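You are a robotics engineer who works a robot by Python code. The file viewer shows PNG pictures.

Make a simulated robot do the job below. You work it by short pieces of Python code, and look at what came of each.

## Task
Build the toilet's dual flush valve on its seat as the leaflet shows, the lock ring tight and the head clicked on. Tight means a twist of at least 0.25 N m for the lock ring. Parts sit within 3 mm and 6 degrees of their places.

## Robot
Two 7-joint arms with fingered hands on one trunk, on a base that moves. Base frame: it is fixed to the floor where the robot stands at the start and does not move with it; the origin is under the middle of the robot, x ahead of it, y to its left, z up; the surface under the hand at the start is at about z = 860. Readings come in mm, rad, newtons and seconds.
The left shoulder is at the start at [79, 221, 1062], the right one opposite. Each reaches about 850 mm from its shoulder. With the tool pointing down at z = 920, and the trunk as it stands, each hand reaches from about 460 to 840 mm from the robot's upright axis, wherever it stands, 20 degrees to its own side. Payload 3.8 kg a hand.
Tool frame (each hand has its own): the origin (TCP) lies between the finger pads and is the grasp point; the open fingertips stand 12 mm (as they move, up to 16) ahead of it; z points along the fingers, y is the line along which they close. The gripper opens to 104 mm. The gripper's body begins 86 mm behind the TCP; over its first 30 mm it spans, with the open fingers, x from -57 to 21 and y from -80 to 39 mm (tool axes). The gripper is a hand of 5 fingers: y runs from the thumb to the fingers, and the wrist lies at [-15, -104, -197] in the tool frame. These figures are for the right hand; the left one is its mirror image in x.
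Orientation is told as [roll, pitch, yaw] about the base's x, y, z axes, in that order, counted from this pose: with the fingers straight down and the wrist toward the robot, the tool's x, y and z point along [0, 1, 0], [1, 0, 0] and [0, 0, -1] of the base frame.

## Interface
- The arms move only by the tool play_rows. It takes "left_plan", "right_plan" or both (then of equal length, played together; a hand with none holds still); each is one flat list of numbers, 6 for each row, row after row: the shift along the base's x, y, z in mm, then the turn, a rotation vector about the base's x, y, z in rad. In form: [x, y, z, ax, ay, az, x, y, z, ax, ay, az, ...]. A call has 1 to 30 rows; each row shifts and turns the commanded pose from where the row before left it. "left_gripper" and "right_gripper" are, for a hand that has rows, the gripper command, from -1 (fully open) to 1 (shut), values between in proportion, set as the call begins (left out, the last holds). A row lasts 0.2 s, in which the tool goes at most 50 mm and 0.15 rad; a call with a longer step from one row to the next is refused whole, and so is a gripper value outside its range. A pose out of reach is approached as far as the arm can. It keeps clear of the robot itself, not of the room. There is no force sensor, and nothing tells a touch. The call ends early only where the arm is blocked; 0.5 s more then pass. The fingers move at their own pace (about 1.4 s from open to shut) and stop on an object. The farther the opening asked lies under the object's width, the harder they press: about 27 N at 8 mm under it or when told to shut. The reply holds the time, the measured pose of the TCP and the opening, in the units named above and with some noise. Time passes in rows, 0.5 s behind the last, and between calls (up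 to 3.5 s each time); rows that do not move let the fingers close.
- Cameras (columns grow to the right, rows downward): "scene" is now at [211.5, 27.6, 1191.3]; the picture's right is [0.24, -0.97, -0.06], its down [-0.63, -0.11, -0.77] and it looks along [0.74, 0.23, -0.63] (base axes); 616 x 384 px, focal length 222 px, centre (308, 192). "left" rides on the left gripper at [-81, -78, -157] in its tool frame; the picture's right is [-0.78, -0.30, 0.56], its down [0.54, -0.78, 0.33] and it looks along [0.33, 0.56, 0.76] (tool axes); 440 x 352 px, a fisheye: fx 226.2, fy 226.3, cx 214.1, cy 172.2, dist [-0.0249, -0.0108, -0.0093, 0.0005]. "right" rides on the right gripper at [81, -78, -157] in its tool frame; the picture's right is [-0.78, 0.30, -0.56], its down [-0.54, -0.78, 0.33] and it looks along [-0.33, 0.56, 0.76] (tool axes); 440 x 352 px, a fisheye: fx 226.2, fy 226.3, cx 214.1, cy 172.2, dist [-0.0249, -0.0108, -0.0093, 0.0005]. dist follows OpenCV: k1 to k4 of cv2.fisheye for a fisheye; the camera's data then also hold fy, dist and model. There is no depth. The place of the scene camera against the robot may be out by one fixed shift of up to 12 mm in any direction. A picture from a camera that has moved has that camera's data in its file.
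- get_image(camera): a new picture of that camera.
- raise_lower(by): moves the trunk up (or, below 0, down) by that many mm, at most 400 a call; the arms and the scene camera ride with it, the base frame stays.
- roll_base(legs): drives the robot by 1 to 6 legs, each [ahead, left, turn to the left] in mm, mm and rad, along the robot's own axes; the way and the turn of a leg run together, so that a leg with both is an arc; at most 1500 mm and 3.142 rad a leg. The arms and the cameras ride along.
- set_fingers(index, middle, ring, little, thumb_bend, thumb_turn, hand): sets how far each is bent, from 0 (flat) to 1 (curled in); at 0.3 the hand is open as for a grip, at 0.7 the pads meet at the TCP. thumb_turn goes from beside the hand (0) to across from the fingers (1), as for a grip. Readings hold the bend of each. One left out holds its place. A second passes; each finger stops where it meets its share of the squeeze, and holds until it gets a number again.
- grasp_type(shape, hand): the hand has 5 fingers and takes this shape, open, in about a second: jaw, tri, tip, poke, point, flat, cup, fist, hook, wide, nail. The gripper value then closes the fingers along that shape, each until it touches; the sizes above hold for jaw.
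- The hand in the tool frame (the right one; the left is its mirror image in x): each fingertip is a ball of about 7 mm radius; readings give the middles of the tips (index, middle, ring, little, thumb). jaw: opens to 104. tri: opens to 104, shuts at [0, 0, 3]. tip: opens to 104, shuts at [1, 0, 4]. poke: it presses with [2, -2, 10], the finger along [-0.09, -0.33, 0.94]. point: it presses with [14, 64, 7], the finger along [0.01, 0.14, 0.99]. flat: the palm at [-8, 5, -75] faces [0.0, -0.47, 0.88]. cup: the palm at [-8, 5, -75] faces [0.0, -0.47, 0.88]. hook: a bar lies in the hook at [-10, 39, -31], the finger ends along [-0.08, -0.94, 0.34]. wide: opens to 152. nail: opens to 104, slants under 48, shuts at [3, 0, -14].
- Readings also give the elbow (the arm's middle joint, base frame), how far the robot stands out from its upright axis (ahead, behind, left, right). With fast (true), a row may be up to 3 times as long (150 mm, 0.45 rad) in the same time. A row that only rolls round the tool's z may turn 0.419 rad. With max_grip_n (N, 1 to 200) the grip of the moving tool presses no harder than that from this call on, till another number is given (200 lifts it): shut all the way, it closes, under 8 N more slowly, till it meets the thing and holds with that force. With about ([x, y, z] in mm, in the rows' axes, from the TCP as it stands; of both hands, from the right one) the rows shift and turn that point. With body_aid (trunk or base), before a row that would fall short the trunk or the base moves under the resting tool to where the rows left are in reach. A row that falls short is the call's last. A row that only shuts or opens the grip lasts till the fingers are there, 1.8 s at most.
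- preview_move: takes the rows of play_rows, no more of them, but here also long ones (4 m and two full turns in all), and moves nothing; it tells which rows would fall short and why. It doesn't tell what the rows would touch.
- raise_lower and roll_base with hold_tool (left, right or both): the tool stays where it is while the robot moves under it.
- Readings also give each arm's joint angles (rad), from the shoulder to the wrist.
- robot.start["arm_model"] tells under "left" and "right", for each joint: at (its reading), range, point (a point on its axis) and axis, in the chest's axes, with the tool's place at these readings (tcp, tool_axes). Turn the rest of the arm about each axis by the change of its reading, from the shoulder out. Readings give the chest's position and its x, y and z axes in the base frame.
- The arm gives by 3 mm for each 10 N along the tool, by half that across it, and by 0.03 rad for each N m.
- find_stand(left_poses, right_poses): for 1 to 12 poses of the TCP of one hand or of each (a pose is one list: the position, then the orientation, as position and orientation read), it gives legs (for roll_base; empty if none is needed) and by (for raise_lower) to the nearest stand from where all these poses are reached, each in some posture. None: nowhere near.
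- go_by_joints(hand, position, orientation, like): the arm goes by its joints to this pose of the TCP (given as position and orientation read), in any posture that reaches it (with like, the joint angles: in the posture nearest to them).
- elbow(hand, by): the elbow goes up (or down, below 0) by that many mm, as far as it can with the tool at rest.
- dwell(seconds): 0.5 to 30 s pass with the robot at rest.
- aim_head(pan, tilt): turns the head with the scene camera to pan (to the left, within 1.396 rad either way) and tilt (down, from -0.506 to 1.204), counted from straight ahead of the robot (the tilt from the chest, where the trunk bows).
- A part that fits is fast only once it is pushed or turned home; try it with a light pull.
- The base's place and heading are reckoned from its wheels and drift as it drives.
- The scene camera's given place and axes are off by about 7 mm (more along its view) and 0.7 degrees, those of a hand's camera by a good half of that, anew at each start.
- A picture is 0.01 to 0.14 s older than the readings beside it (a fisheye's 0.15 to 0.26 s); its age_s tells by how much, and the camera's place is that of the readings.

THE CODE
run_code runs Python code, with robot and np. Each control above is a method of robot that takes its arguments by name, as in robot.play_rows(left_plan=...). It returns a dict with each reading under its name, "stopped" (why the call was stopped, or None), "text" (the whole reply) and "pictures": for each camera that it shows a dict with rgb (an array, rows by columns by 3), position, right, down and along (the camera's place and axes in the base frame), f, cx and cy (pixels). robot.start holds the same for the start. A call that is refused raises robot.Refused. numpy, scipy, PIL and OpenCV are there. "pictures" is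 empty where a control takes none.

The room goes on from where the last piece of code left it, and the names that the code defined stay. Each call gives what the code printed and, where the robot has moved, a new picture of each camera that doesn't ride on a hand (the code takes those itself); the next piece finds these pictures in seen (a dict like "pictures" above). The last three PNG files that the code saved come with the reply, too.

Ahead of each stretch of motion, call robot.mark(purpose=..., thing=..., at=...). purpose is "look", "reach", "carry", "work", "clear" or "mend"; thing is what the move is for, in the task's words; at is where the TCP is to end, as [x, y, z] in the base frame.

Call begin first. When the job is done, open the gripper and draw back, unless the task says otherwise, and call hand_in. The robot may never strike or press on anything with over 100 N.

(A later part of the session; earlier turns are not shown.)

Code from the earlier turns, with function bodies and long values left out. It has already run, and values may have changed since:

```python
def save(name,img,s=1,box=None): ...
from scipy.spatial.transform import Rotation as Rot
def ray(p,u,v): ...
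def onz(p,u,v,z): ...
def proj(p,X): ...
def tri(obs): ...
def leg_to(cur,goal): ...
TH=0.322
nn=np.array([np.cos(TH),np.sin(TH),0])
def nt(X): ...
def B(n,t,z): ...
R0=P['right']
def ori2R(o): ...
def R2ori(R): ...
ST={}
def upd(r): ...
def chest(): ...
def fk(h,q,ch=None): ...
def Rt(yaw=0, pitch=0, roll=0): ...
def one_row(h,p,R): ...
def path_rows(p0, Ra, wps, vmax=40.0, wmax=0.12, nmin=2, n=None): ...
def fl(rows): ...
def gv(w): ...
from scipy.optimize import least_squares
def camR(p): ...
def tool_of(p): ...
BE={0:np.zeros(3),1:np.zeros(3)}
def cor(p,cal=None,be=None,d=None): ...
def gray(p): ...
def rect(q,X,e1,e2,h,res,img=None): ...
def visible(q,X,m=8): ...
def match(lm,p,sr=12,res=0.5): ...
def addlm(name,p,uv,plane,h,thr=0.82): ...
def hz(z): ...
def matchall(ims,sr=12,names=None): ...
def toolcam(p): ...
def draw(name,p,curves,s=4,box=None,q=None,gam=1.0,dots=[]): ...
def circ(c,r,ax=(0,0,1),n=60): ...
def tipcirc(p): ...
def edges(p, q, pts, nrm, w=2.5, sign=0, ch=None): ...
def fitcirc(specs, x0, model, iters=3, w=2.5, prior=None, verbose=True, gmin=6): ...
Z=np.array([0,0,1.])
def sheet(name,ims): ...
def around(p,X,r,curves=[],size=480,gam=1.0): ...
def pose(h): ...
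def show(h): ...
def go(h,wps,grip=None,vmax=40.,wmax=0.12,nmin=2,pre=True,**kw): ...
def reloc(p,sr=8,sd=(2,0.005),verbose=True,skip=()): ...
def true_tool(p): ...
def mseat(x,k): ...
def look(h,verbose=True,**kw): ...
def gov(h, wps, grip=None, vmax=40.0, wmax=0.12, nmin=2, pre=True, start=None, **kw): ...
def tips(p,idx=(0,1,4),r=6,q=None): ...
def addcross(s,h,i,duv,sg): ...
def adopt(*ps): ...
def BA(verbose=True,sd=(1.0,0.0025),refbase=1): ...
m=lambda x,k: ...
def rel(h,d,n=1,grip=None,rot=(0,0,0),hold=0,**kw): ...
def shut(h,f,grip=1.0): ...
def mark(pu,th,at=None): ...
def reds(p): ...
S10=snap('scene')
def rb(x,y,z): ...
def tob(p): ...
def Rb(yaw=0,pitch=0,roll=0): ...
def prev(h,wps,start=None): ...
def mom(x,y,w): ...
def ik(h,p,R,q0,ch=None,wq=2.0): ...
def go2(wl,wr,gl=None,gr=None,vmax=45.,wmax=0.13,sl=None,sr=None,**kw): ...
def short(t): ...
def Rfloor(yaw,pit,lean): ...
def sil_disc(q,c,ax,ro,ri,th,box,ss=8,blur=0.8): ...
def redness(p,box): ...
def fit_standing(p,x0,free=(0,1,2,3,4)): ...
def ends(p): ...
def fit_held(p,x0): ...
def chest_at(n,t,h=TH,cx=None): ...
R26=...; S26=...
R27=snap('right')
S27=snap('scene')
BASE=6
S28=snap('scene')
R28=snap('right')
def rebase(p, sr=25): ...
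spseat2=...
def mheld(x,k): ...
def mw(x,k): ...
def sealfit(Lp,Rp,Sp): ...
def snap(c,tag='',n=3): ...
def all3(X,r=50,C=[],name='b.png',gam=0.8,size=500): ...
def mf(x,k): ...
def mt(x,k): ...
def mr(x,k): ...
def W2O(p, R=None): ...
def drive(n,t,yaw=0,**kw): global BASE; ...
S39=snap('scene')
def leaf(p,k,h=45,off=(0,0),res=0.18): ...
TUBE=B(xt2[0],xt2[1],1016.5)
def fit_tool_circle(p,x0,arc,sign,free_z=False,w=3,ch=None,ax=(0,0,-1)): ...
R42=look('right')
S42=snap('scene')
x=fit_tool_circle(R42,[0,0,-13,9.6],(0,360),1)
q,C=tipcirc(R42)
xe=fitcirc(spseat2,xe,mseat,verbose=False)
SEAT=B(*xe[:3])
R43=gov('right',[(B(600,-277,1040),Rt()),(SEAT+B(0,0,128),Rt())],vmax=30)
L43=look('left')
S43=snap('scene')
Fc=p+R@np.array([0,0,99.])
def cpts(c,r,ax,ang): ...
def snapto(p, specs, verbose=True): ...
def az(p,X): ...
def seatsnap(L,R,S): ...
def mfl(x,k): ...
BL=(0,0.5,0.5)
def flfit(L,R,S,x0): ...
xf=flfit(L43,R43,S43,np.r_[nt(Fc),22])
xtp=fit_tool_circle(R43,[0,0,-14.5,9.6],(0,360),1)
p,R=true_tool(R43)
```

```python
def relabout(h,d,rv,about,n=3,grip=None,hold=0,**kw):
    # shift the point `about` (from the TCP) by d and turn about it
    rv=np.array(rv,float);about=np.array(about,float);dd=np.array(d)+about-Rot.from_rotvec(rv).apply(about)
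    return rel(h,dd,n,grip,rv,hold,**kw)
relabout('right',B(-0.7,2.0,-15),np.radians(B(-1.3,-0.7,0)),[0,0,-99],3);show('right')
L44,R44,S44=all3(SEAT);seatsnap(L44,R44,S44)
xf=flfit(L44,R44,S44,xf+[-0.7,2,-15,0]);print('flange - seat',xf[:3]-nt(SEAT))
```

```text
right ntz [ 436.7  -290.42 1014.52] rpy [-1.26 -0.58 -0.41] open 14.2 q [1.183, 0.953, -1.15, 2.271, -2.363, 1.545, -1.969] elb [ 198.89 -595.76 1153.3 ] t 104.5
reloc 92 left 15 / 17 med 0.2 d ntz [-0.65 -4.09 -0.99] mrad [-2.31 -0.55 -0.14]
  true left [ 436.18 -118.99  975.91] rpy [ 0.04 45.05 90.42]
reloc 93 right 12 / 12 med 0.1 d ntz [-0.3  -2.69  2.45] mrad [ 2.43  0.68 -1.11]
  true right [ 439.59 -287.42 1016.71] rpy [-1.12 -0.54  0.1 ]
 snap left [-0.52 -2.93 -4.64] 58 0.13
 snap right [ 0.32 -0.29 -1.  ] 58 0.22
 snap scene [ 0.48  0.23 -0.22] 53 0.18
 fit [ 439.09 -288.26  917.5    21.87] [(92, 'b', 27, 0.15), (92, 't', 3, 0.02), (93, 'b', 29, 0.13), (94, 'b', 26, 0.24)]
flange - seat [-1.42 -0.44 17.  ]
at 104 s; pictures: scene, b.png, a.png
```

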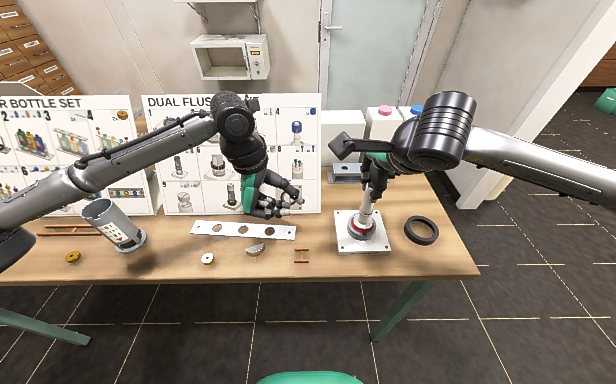

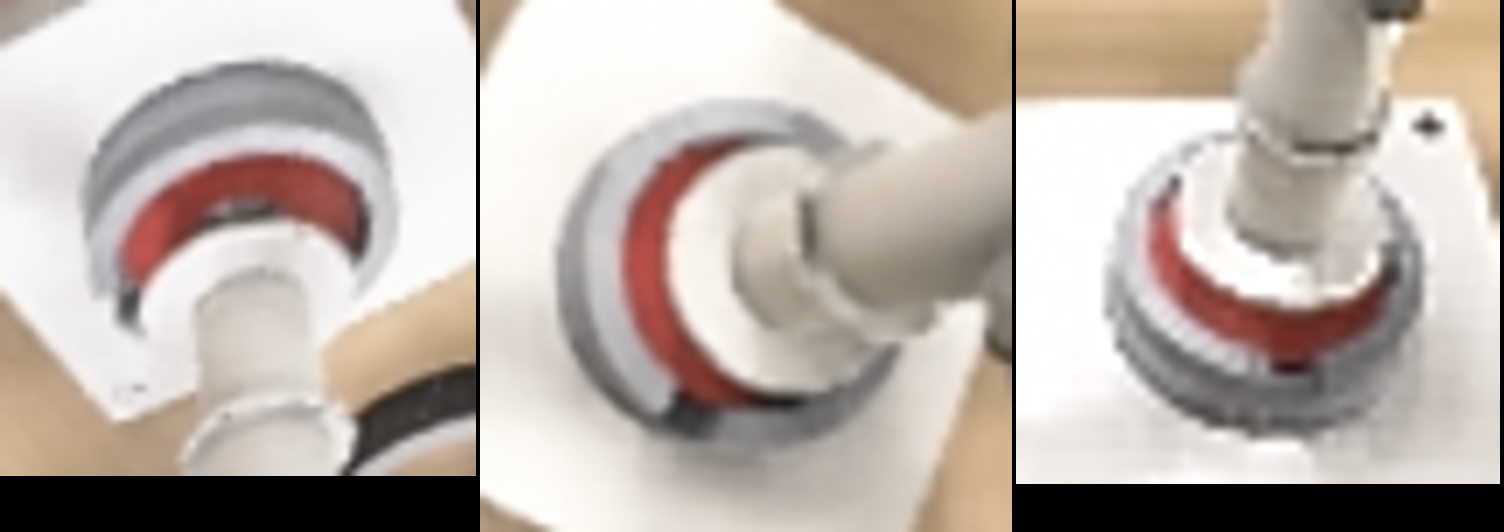

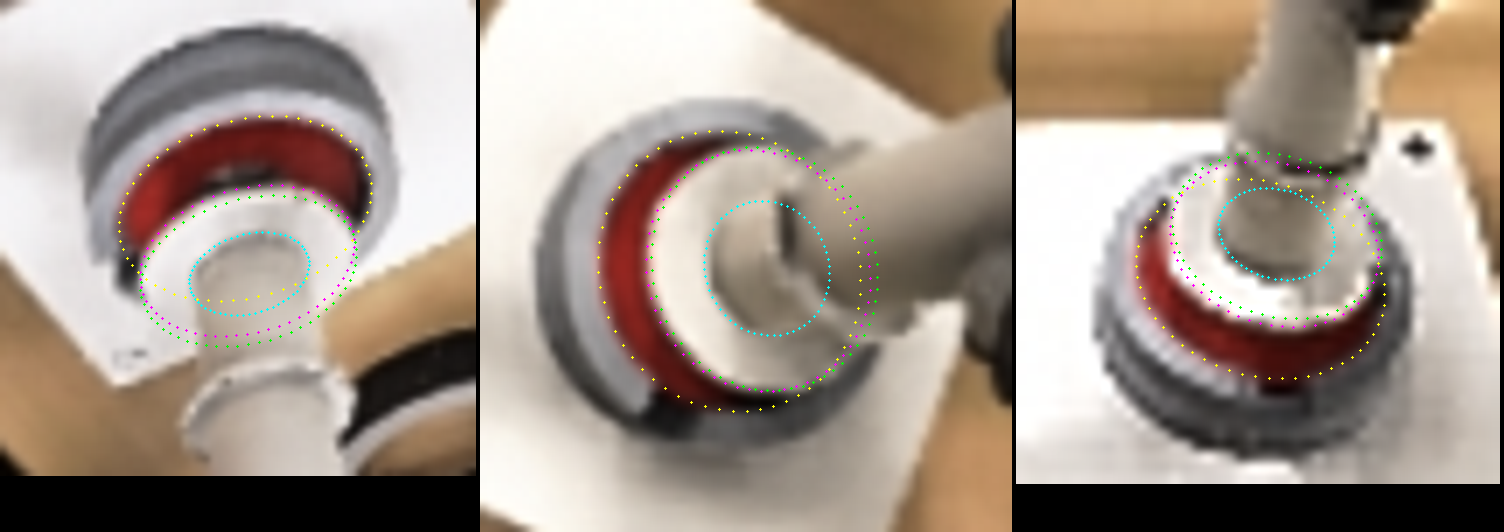

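```python
rows=[np.r_[B(1.3,0.4,-2),0,0,0]]+[np.r_[0,0,-4,0,0,0]]*3
upd(robot.play_rows(right_plan=fl(rows)));show('right')
L45,R45,S45=all3(SEAT);seatsnap(L45,R45,S45)
xf=flfit(L45,R45,S45,xf+[1.3,0.4,-13.5,0]);print('flange - seat',xf[:3]-nt(SEAT))
xtp=fit_tool_circle(R45,[0,0,-14.5,9.6],(0,360),1)
```

```text
right ntz [ 437.84 -289.57  998.93] rpy [-1.57 -0.47 -0.38] open 14.2 q [1.164, 0.946, -1.176, 2.26, -2.402, 1.527, -1.963] elb [ 196.1  -591.46 1147.7 ] t 105.5
reloc 95 left 13 / 16 med 0.23 d ntz [-1.02 -4.21 -0.81] mrad [-2.25 -1.22  0.44]
  true left [ 436.08 -119.09  975.94] rpy [-0.01 45.05 90.43]
reloc 96 right 10 / 10 med 0.1 d ntz [-2.64 -2.02  4.04] mrad [-0.5  -5.23  0.41]
  true right [ 439.45 -286.25 1003.42] rpy [-1.6  -0.77  0.22]
 snap left [-0.56 -3.14 -4.95] 58 0.18
 snap right [ 0.54 -0.13 -0.97] 57 0.2
 snap scene [ 0.6   0.17 -0.13] 53 0.08
 fit [ 439.69 -287.82  904.23   21.81] [(95, 'b', 28, 0.19), (95, 't', 7, 0.54), (96, 'b', 29, 0.19), (97, 'b', 26, 0.14)]
flange - seat [-0.82  0.    3.73]
 fit [ -0.5   -0.66 -16.69   9.64] [(96, 0, 71, 0.26)]
at 106 s; pictures: scene, b.png, a.png
```

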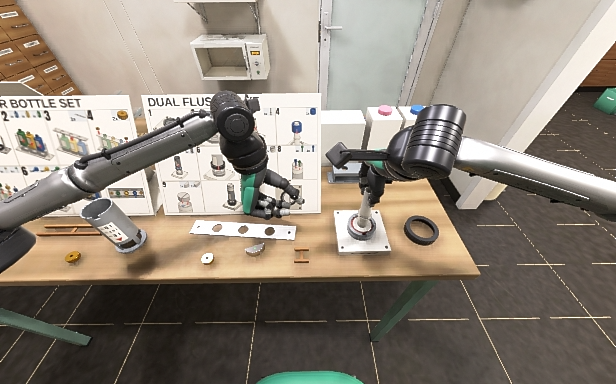

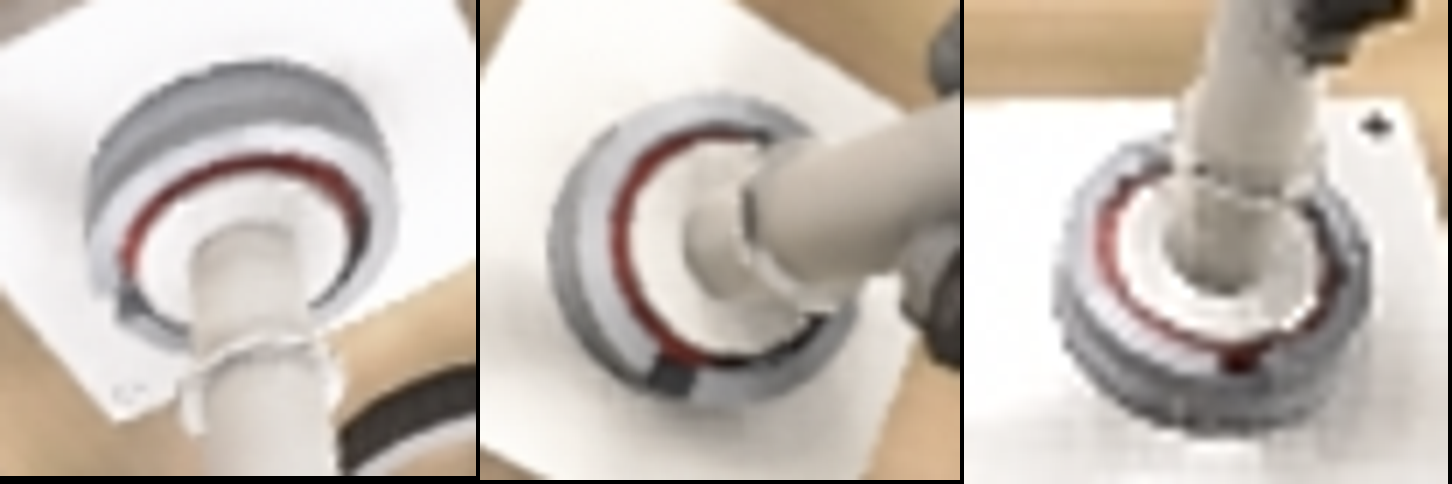

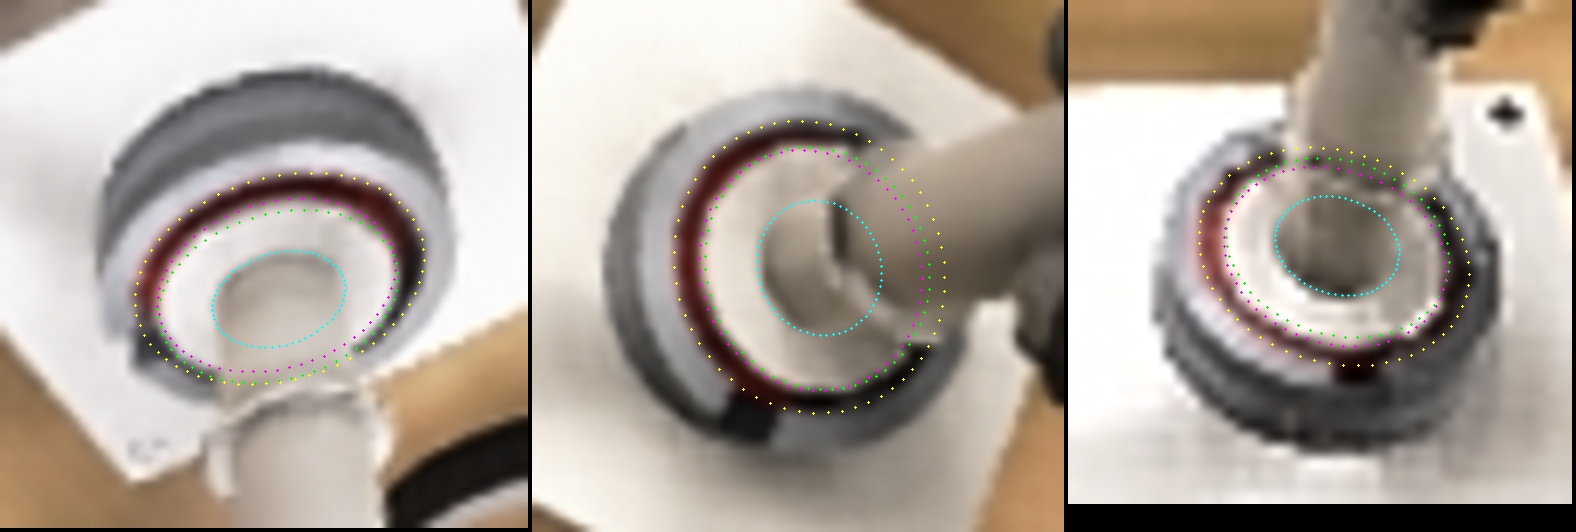

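```python
rel('right',B(0.4,0,-7),3);show('right')
L46,R46,S46=all3(SEAT);seatsnap(L46,R46,S46)
xf=flfit(L46,R46,S46,xf+[0.4,0,-5,0]);print('flange - seat',xf[:3]-nt(SEAT))
xtp=fit_tool_circle(R46,[0,0,-14.5,9.6],(0,360),1)
```

```text
right ntz [ 438.7  -289.03  997.15] rpy [-1.59 -0.82 -0.35] open 14.1 q [1.157, 0.949, -1.18, 2.26, -2.416, 1.518, -1.96] elb [ 193.83 -594.49 1148.  ] t 106.5
reloc 98 left 14 / 17 med 0.22 d ntz [-1.03 -3.58  0.31] mrad [-0.45  0.26  2.15]
  true left [ 435.58 -119.18  976.02] rpy [-0.1 45.  90.4]
reloc 99 right 10 / 10 med 0.12 d ntz [-1.19 -2.95  0.39] mrad [ 0.05 -0.53 -0.55]
  true right [ 440.93 -286.6   997.58] rpy [-1.59 -0.85  0.19]
 snap left [-0.32 -1.29 -2.06] 58 0.15
 snap right [ 1.08 -0.9  -4.48] 58 0.2
 snap scene [ 0.63  0.1  -0.07] 54 0.08
 fit [ 439.95 -286.98  902.72   21.94] [(98, 'b', 28, 0.12), (98, 't', 4, 0.8), (99, 'b', 29, 0.12), (100, 'b', 26, 0.25)]
flange - seat [-0.56  0.85  2.22]
 fit [ -3.18   0.87 -14.44   9.6 ] [(99, 0, 72, 0.28)]
at 107 s; pictures: scene, b.png, a.png
```

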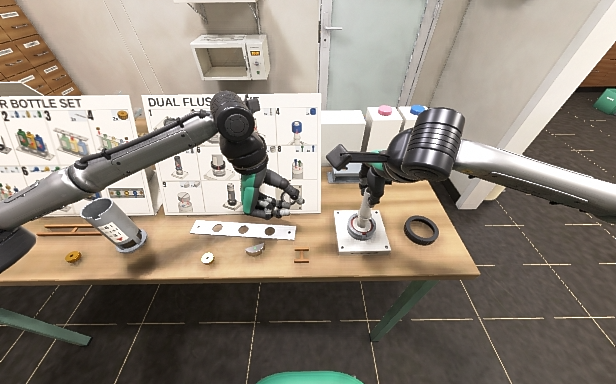

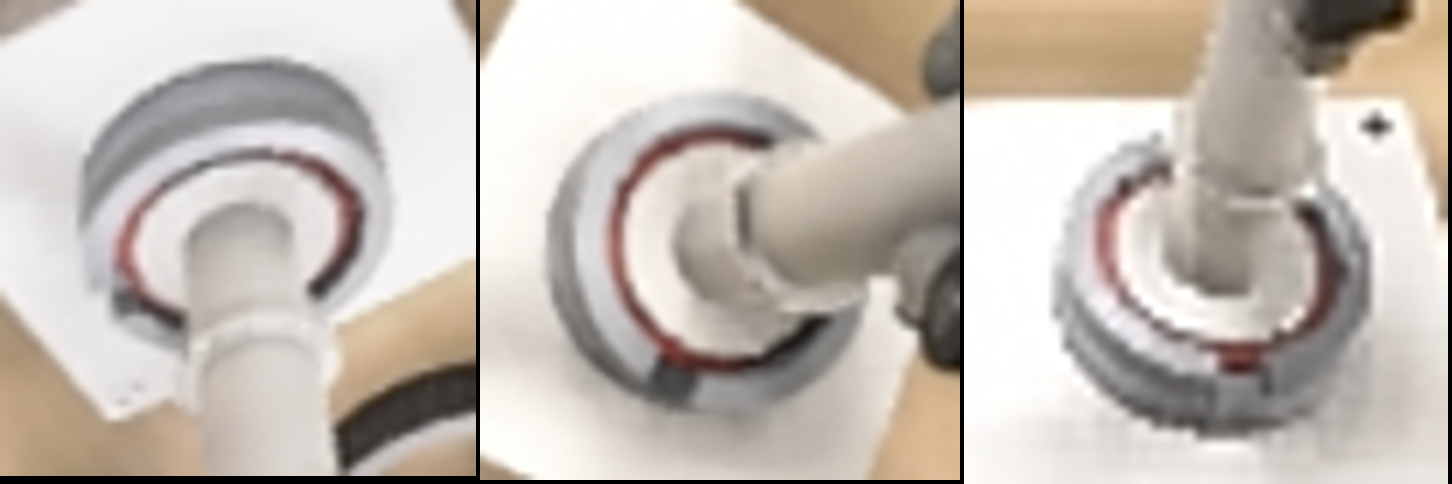

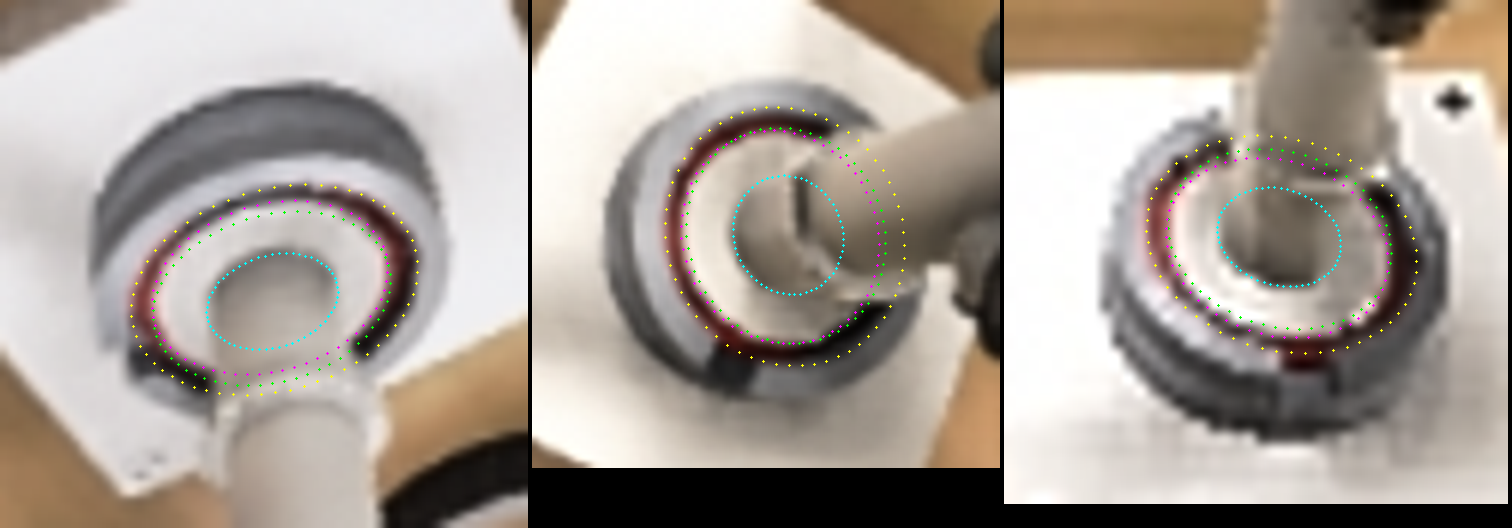

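```python
mark('clear','the overflow tube',SEAT+[0,0,200])
upd(robot.play_rows(right_plan=fl([[0,0,1,0,0,0],[0,0,1,0,0,0],[0]*6]),right_gripper=gv(52)))
p,R=pose('right');go('right',[(p+[0,0,35],R),(W2O(SEAT+B(10,-30,200)),W2O(SEAT,Rt())[1])],vmax=30)
L47,R47,S47=all3(SEAT+[0,0,50],85,gam=1.2)
xt3=fitcirc([(R47,'ti',dict(sign=1,w=3)),(S47,'ti',dict(sign=1,w=2))],np.r_[nt(SEAT)[:2],1013.5,12.2,9.4,899,22,935,15],mt,prior=lambda x:[(x[4]-9.4)*2,x[3]-12.2,x[5]-899,x[6]-22,x[7]-935,x[8]-15]);print(xt3[:3]-nt(SEAT))
```

```text
right ntz [ 445.31 -323.76 1100.46] rpy [ 0.16 -0.14 -0.37] open 52.3 q [1.316, 1.021, -0.986, 2.231, -2.101, 1.611, -2.096] elb [ 186.01 -606.54 1185.1 ] t 110.0
  err ntz [-1.5  -0.43 -0.03] deg [ 0.16 -0.14  0.2 ]
reloc 101 left 15 / 17 med 0.23 d ntz [-0.9  -3.5   0.86] mrad [-3.58  0.22  2.54]
  true left [ 436.12 -119.14  975.82] rpy [-0.07 45.03 90.42]
reloc 102 right 16 / 16 med 0.12 d ntz [-2.78 -3.27  0.23] mrad [ 1.86 -1.68 -0.87]
  true right [ 446.46 -321.33 1100.68] rpy [ 0.27 -0.24  0.15]
 fit [ 440.   -287.52 1014.28   12.2     9.17  899.     22.    935.     15.  ] [(102, 'ti', 72, 0.13), (103, 'ti', 72, 0.13)]
[ -0.5    0.3  113.78]
at 110 s; pictures: scene, b.png
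```

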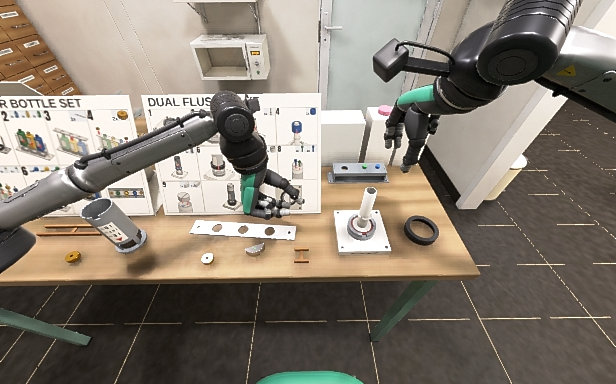

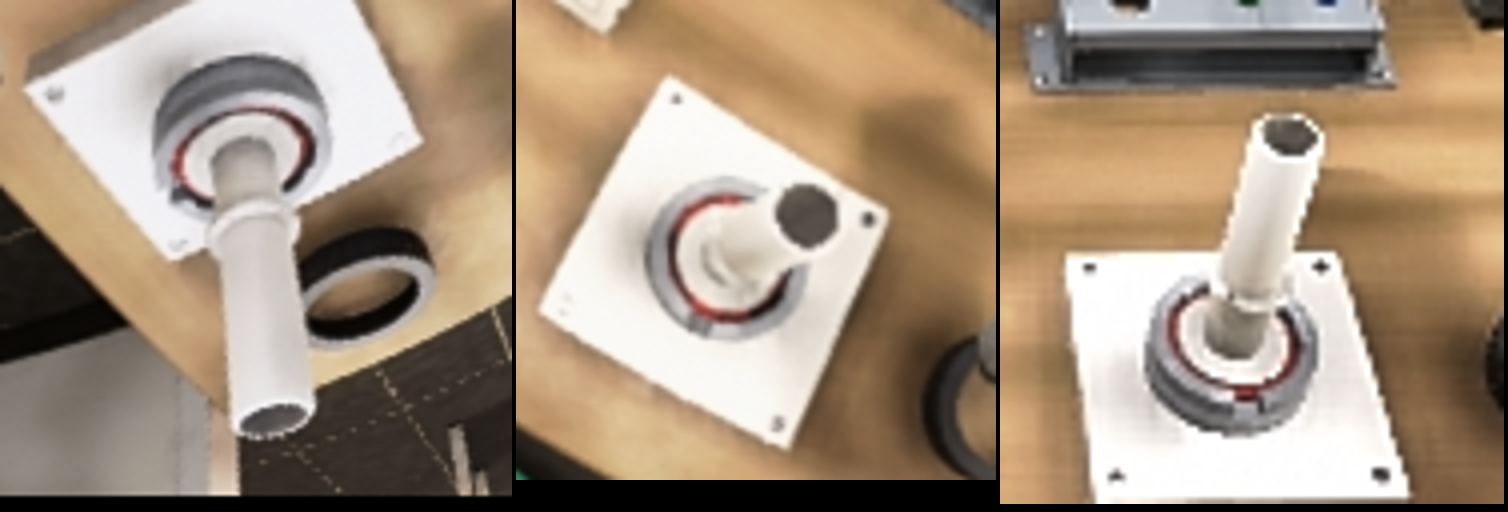

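```python
q=cor(S39)
for n,(u,v,z) in dict(jambA=(456,221,0),jambB=(473,228,0),jambC=(493,224,0),bin=(500,207,0),legR=(374,342,0),corner=(479,273,860),wallfar=(426,152,0)).items(): print(n,nt(onz(q,u,v,z)))
q=cor(S28)
for n,(u,v,z) in dict(jambA=(432,193,0),jambB=(434,199,0),jambC=(447,198,0),wallcorner=(400,134,0),legR=(343,319,0)).items(): print(n,nt(onz(q,u,v,z)))
q=cor(S10);print('far leg',nt(onz(q,368,56,0)),nt(onz(q,375,166,0)),'near jamb',nt(onz(q,548,240,0)))
q=cor(R26)
for n,(u,v,z) in dict(crate=(135,92,0),mat=(145,100,0),mat2=(183,127,0),wall=(235,135,0),cab=(68,22,0),cab2=(30,47,0)).items(): print(n,nt(onz(q,u,v,z)))
print('microwave',nt(tri([(cor(R26),244,77),(cor(R27),203,44)])[0]),'fuse box',nt(tri([(cor(R26),402,202),(cor(R27),394,183),(cor(R28),400,106),(cor(R0),358,57)])[0]),'handle',nt(tri([(cor(R26),329,96),(cor(R27),301,65)])[0]))
print(ST['stands out'],ST['right_elbow'],tob(ST['right_elbow']),tob(ST['left_elbow']))
save('a.png',S39['rgb'],4,(380,60,616,360))
```

```text
jambA [ 1096.03 -1263.51     0.  ]
jambB [ 1031.15 -1355.09     0.  ]
jambC [ 1062.16 -1518.97     0.  ]
bin [ 1220.83 -1670.01     0.  ]
legR [ 357.86 -486.45    0.  ]
corner [ 330.01 -535.65  860.  ]
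wallfar [ 1957.42 -1378.12     0.  ]
jambA [ 1276.16 -1363.58     0.  ]
jambB [ 1209.25 -1352.17     0.  ]
jambC [ 1216.95 -1461.49     0.  ]
wallcorner [ 2187.85 -1381.8      0.  ]
legR [ 361.   -502.78    0.  ]
far leg [1005.02 -492.58    0.  ] [ 360.31 -494.93    0.  ] near jamb [  -26.17 -1330.03     0.  ]
crate [1921.24  683.06    0.  ]
mat [1910.74  571.09    0.  ]
mat2 [1905.93  174.58   -0.  ]
wall [2215.87 -310.33    0.  ]
cab [2217.7 1841.3    0. ]
cab2 [1698.28 1856.61    0.  ]
microwave [1957.67  116.5   708.4 ] fuse box [ 1603.61 -1313.92  1227.29] handle [2214.45 -488.74  975.47]
[518.0, 336.0, 450.0, 530.0] [368.4, -516.5, 1185.1] [ 201.07 -454.08 1185.1 ] [ 260.03  380.65 1132.  ]
at 110 s; pictures: a.png
```

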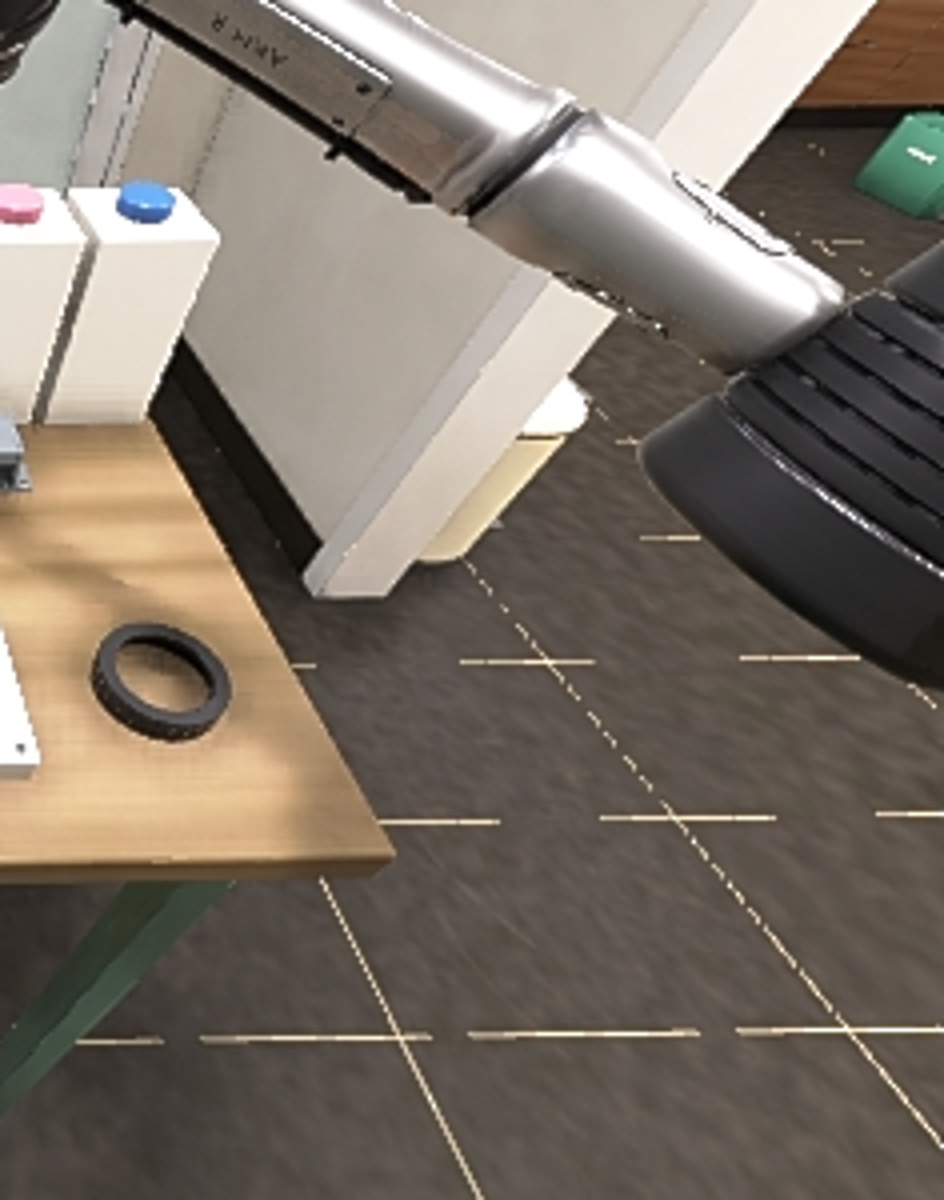

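```python
for p in(S26,S27): rebase(p);reloc(p)
for p in(R26,R27): reloc(p)
T=lambda a,b:(lambda r:(nt(r[0]),r[1]))(tri([(cor(R26),*a),(cor(R27),*b)]))
print('faucet top',T((92,133),(5,75)),'lever tip',T((114,105),(28,46)),'spout',T((117,116),(37,60)))
print('head top',T((97,212),(2,136)),'green',T((124,177.5),(32,113)),'white',T((148,239),(40,171.5)),'yellow',T((133,215),(31,146)),'shower',T((205,183),(109,120)),'oring',T((146.5,193),(48,127)))
q=cor(R26)
for n,(u,v,z) in dict(l3top=(71,136,1140),l3foot=(33,192,860),l3foot2=(13,170,860),fl=(62,186,895),base1=(65,161,865),base2=(91,180,865)).items(): print(n,nt(onz(q,u,v,z)))
save('a.png',R26['rgb'],8,(0,90,170,260))
```

```text
base 4 [-2.37  2.03] 1.2403184401391332 20 0.0711409603187576
reloc 42 scene 19 / 20 med 0.1 d ntz [-0.96  0.64  2.24] mrad [1.64 0.4  0.35]
base 5 [-3.04  1.59] 5.796414215824512 23 0.0633448749262584
reloc 44 scene 23 / 23 med 0.09 d ntz [-1.17  0.65 -0.7 ] mrad [-1.09 -2.18  0.01]
reloc: too few 1
reloc 43 right 2 / 2 med 0.13 d ntz [-0.24  1.47 -1.08] mrad [  2.96  -3.53 -17.62]
faucet top (array([891.06, 518.17, 970.64]), [array([-1.1,  1.8]), array([ 0.9, -1.6])]) lever tip (array([ 977.5 ,  514.43, 1001.64]), [array([ 1. , -1.4]), array([-0.9,  1.2])]) spout (array([1013.43,  506.05,  917.85]), [array([ 0.9, -1.4]), array([-0.8,  1.2])])
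head top (array([773.69, 414.44, 892.52]), [array([ 1.2, -2.1]), array([-1.1,  1.9])]) green (array([896.21, 396.59, 861.48]), [array([ 0.4, -0.6]), array([-0.4,  0.6])]) white (array([781.98, 261.83, 851.56]), [array([ 0.2, -0.3]), array([-0.2,  0.3])]) yellow (array([819.29, 327.39, 859.4 ]), [array([ 0.3, -0.6]), array([-0.4,  0.6])]) shower (array([1011.67,  177.46,  878.84]), [array([ 0.2, -0.3]), array([-0.2,  0.3])]) oring (array([893.71, 320.96, 858.48]), [array([ 0.3, -0.6]), array([-0.3,  0.6])])
l3top [ 787.9   503.42 1140.  ]
l3foot [720.36 589.58 860.  ]
l3foot2 [730.13 676.95 860.  ]
fl [772.48 521.49 895.  ]
base1 [837.87 558.27 865.  ]
base2 [835.97 469.57 865.  ]
at 110 s; pictures: a.png
```

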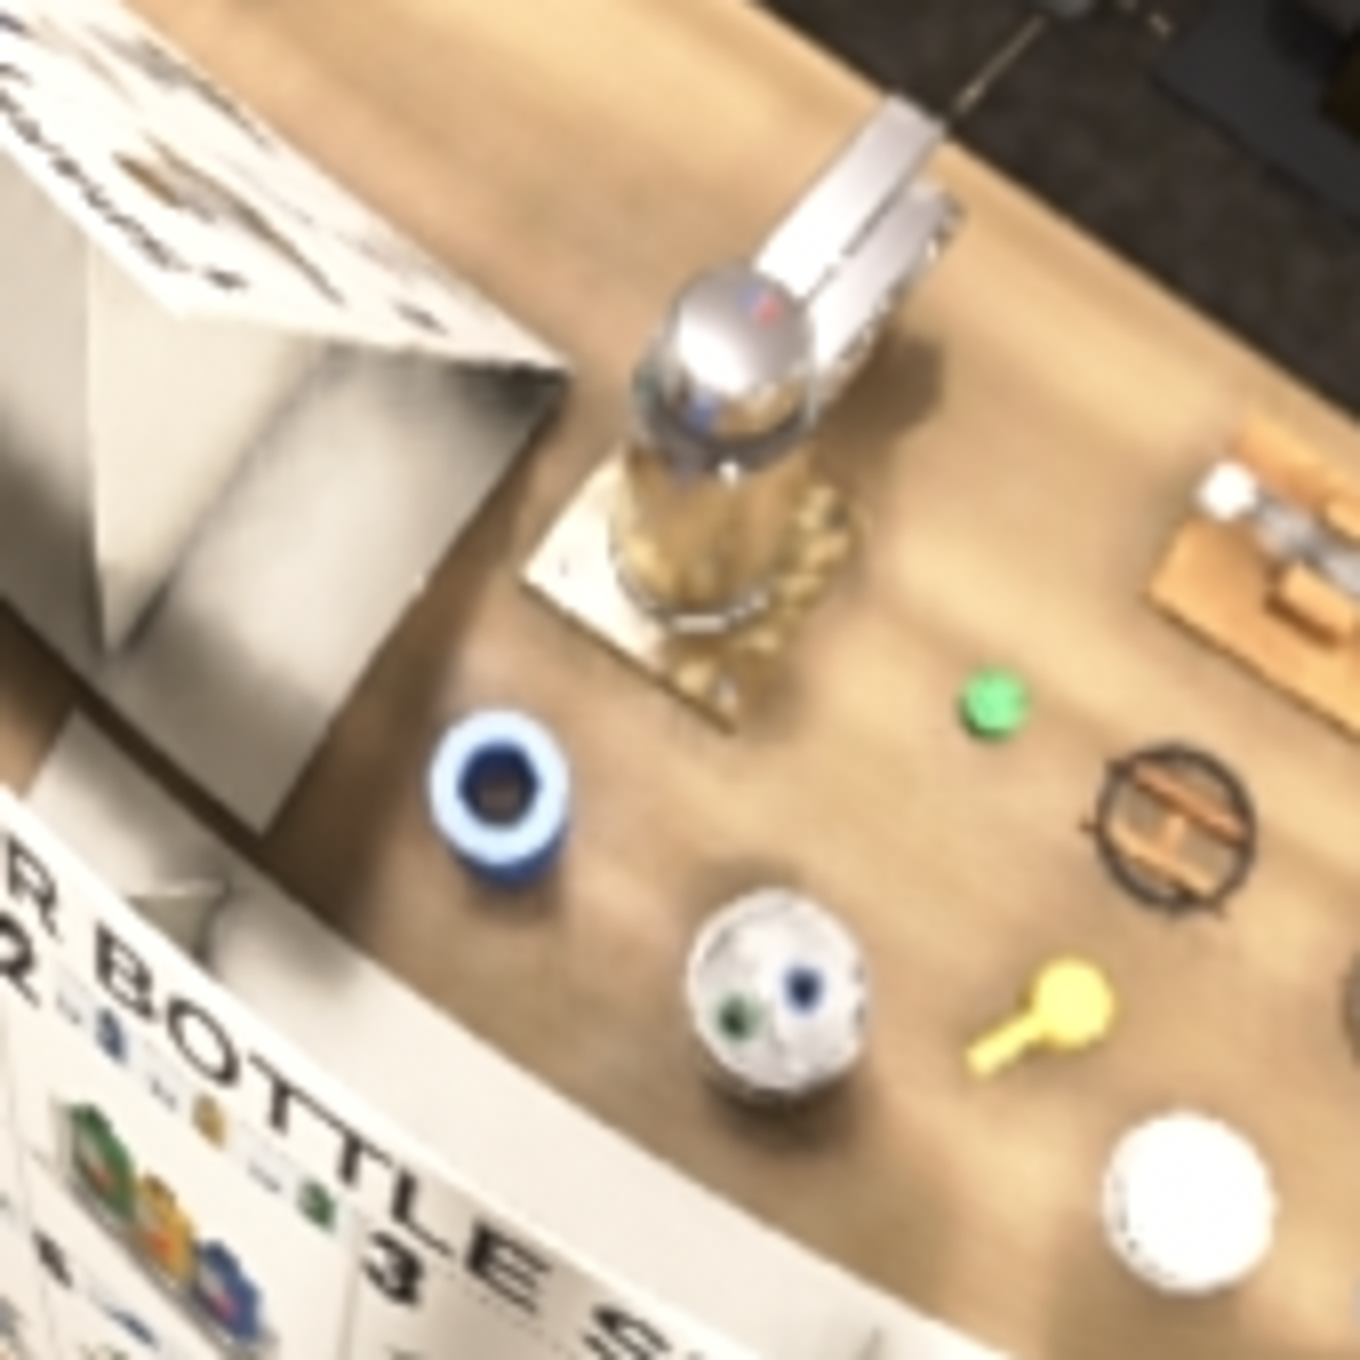

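```python
FLOAT=B(772,521,895);HEAD=B(773,414,905)
mark('reach','the float',FLOAT)
go2([(rb(440,90,1080),Rb(60,30)),(rb(520,200,1200),Rb(0,-10))],[(rb(500,-160,1160),Rb(0,-5)),(rb(560,-70,1200),Rb(0,-10))],gl=gv(80),gr=gv(70))
print(ST['stands out'],tob(ST['right_elbow']),tob(ST['left_elbow']),ST['left_shape'],ST['left_fingertips'])
```

```text
left ntz [ 520.45   41.45 1201.38] rpy [  0.14 -10.06  -0.91] open 80.3 q [1.838, 1.044, -1.335, 1.998, 1.164, -1.421, 0.948] elb [ 199.39  305.08 1266.2 ] t 113.7
right ntz [ 553.59 -229.15 1199.43] rpy [-0.07 -9.7  -1.31] open 70.6 q [1.585, 0.541, -1.066, 1.761, -2.285, 1.669, -2.145] elb [ 282.68 -499.74 1224.1 ] t 113.7
[622.0, 336.0, 530.0, 424.0] [ 295.69 -345.47 1224.1 ] [ 197.13  457.63 1266.2 ] tri [[-9.3, 45.5, 2.9], [8.9, 47.6, 4.3], [25.0, -6.6, -55.2], [35.8, -7.7, -61.9], [0.6, -48.3, 3.0]]
at 114 s; pictures: scene
```

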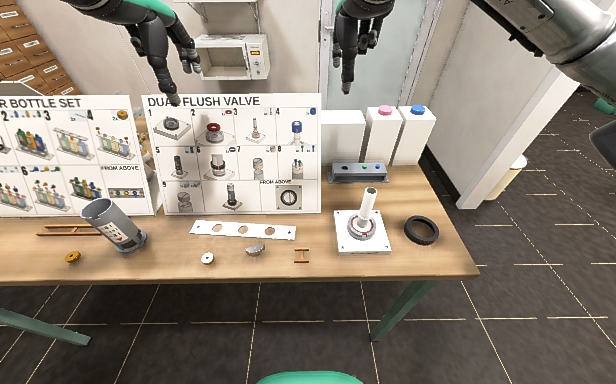

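```python
drive(10,-868)
S48=snap('scene');rebase(S48);print(nt(np.r_[np.array(ST['robot x, y, heading'][:2])+BE[BASE][:2],0]),np.degrees(ST['robot x, y, heading'][2]+BE[BASE][2]-TH))
save('a.png',S48['rgb'],2.5)
```

```text
base [  16.81 -890.26] -0.1139953346154089
base 8 [18.59 -5.76] 38.313317792802856 2 0.12454003675492231
[  25.99 -897.11    0.  ] 1.5076420545140967
at 118 s; pictures: scene, a.png
```

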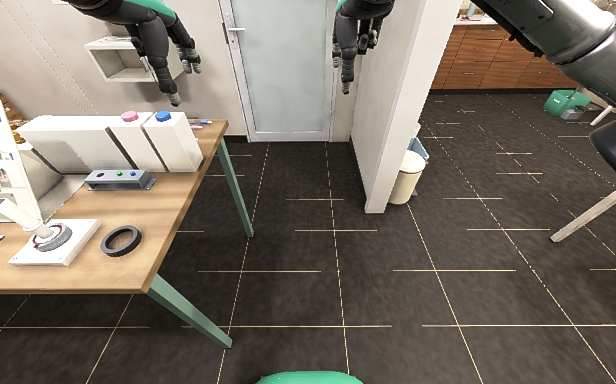

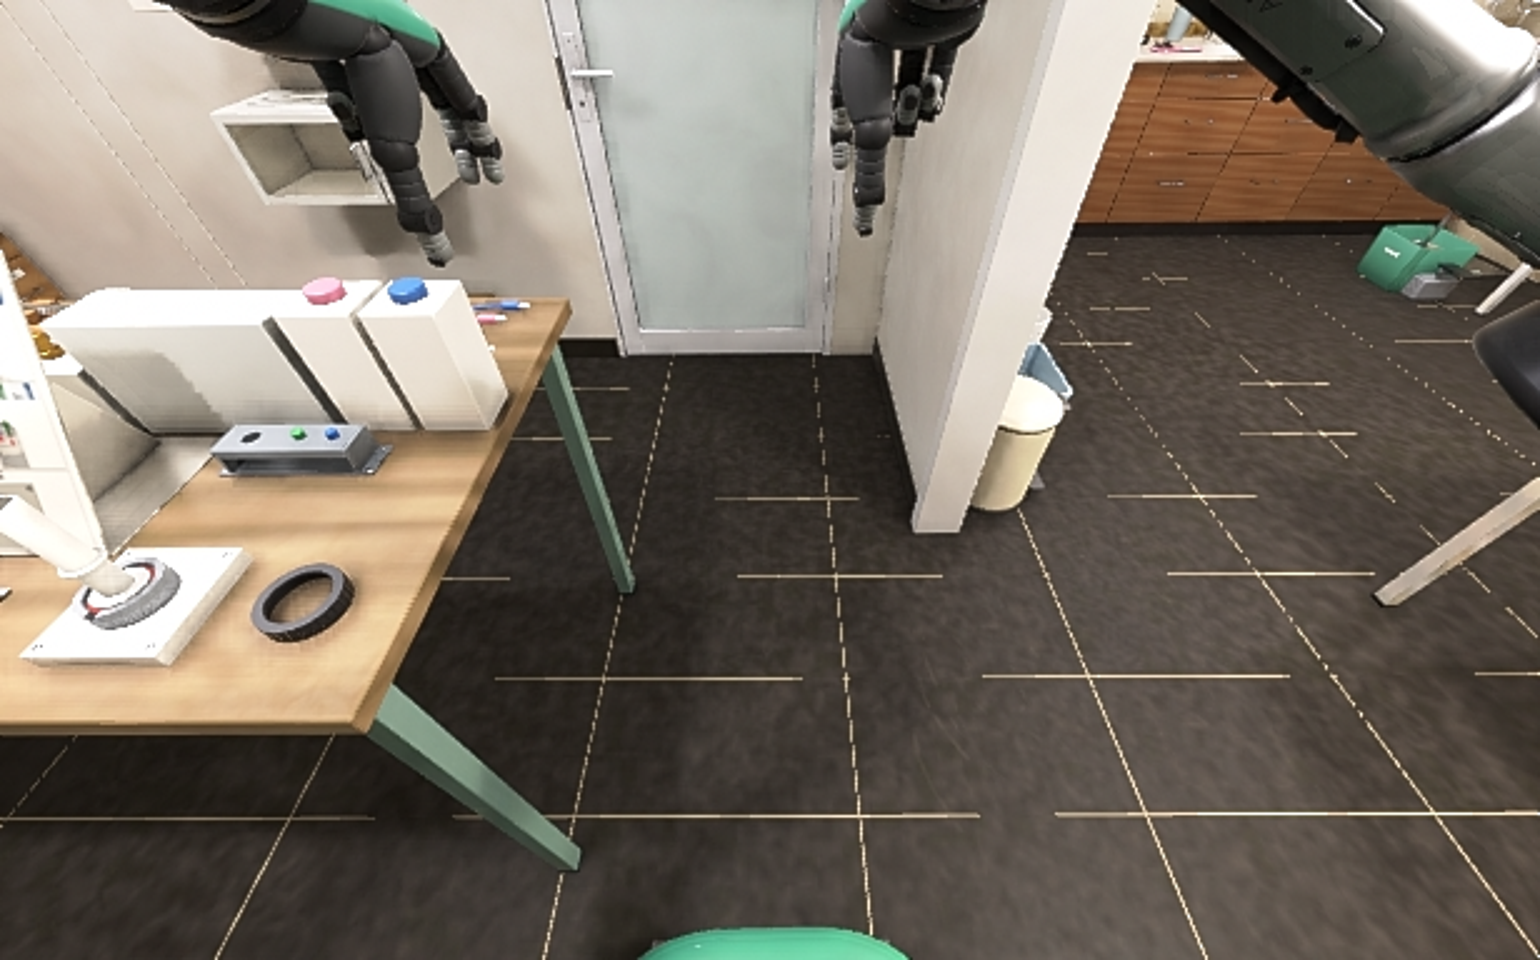

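```python
BE[8]=BE[7]+[7.3,0,0]
S48['d']=None;q=cor(S48,be=np.zeros(3))
for n,(u,v,z) in dict(leg1=(231.5,345,0),leg2=(253.5,235,0),jamb=(365.5,212,0),wallend=(350,141,0),corner=(143,290,860),corner2=(228,120,860),tile1=(190,326.5,0),tile2=(560,325.5,0)).items(): print(n,tob(onz(q,u,v,z)),nt(onz(cor(S48),u,v,z)))
```

```text
leg1 [358.22 385.36   0.  ] [ 375.28 -508.06    0.  ]
leg2 [1007.77  378.94    0.  ] [1024.82 -515.77    0.  ]
jamb [1201.88 -450.08    0.  ] [ 1217.28 -1345.17     0.  ]
wallend [2178.33 -469.28    0.  ] [ 2193.69 -1366.32     0.  ]
corner [309.65 340.32 860.  ] [ 326.62 -553.    860.  ]
corner2 [1036.09  336.16  860.  ] [1053.05 -558.61  860.  ]
tile1 [442.88 624.73   0.  ] [ 460.41 -268.86    0.  ]
tile2 [  424.01 -1322.97     0.  ] [  437.67 -2216.51     0.  ]
at 118 s; pictures: none, as the robot has not moved
```

```python
def legs(L):
    global BASE
    be=BE.get(BASE,np.zeros(3)).copy();x,y,h=ST['robot x, y, heading']
    r=upd(robot.roll_base(legs=[[float(v) for v in l] for l in L]));x2,y2,h2=ST['robot x, y, heading']
    d=np.array([x2-x,y2-y]);BASE+=1;BE[BASE]=be+[-be[2]*d[1],be[2]*d[0],0];return where()
def where():
    x,y,h=ST['robot x, y, heading'];be=BE[BASE];w=nt([x+be[0],y+be[1],0]);a=np.degrees(h+be[2]-TH);print('base',w[:2],round(a,2));return w[0],w[1],a
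legs([[1070,30,0],[550,0,np.pi/2]])
S49=snap('scene');save('a.png',S49['rgb'],2.5)
```

```text
base [1445.87 -554.55] 88.52
at 132 s; pictures: scene, a.png
```

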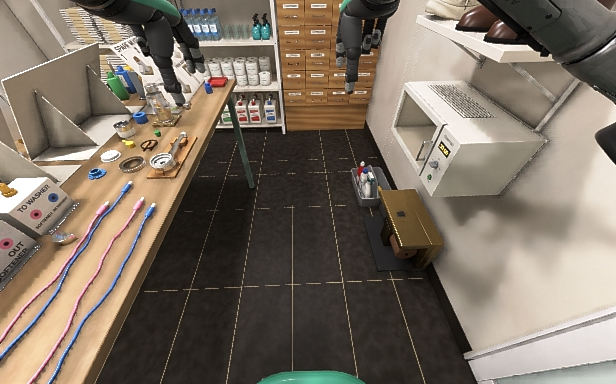

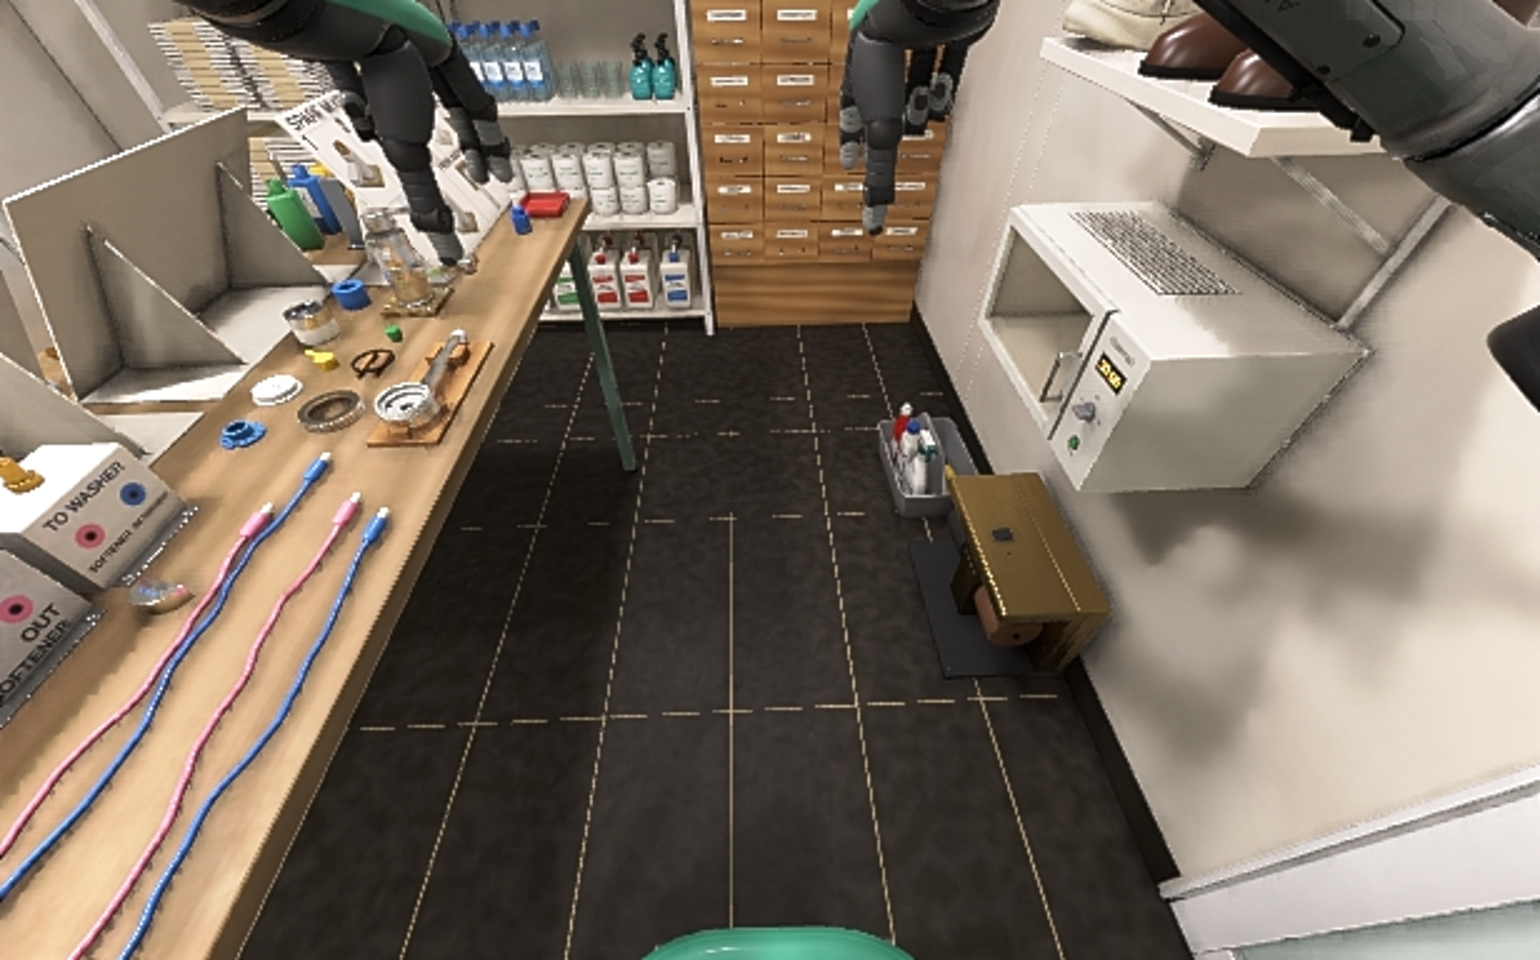

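```python
q=cor(S49)
for n,(u,v,z) in dict(btn=(63,236,876),head=(123,125,905),fl=(140,114,890),edge=(85,380,860),edge2=(234,79,860),micro=(432,196,700),mat=(376,270,0),shelf=(500,57,1180)).items(): print(n,nt(onz(q,u,v,z)))
def legs_to(wps):
    x,y,h=ST['robot x, y, heading'];be=BE[BASE];cur=[x+be[0],y+be[1],h+be[2]];L=[]
    for n,t,a in wps:
        g=B(n,t,0);H=TH+np.radians(a);H=cur[2]+(H-cur[2]+np.pi)%(2*np.pi)-np.pi;goal=[g[0],g[1],H];L.append(leg_to(cur,goal));cur=goal
    return L
legs(legs_to([(1420,170,90),(1400,430,180)]))
S50=snap('scene');R50=snap('right');L50=snap('left');save('a.png',S50['rgb'],2.5);save('b.png',R50['rgb'],3);save('c.png',L50['rgb'],3)
```

```text
btn [ 865.88 -101.57  876.  ]
head [766.52 385.6  905.  ]
fl [765.09 505.66 890.  ]
edge [1087.05 -377.84  860.  ]
edge2 [1064.29  989.56  860.  ]
micro [1956.36  151.15  700.  ]
mat [1892.67  176.85   -0.  ]
shelf [1924.51  147.78 1180.  ]
base [1390.78  456.3 ] -178.82
at 142 s; pictures: scene, a.png, b.png, c.png
```

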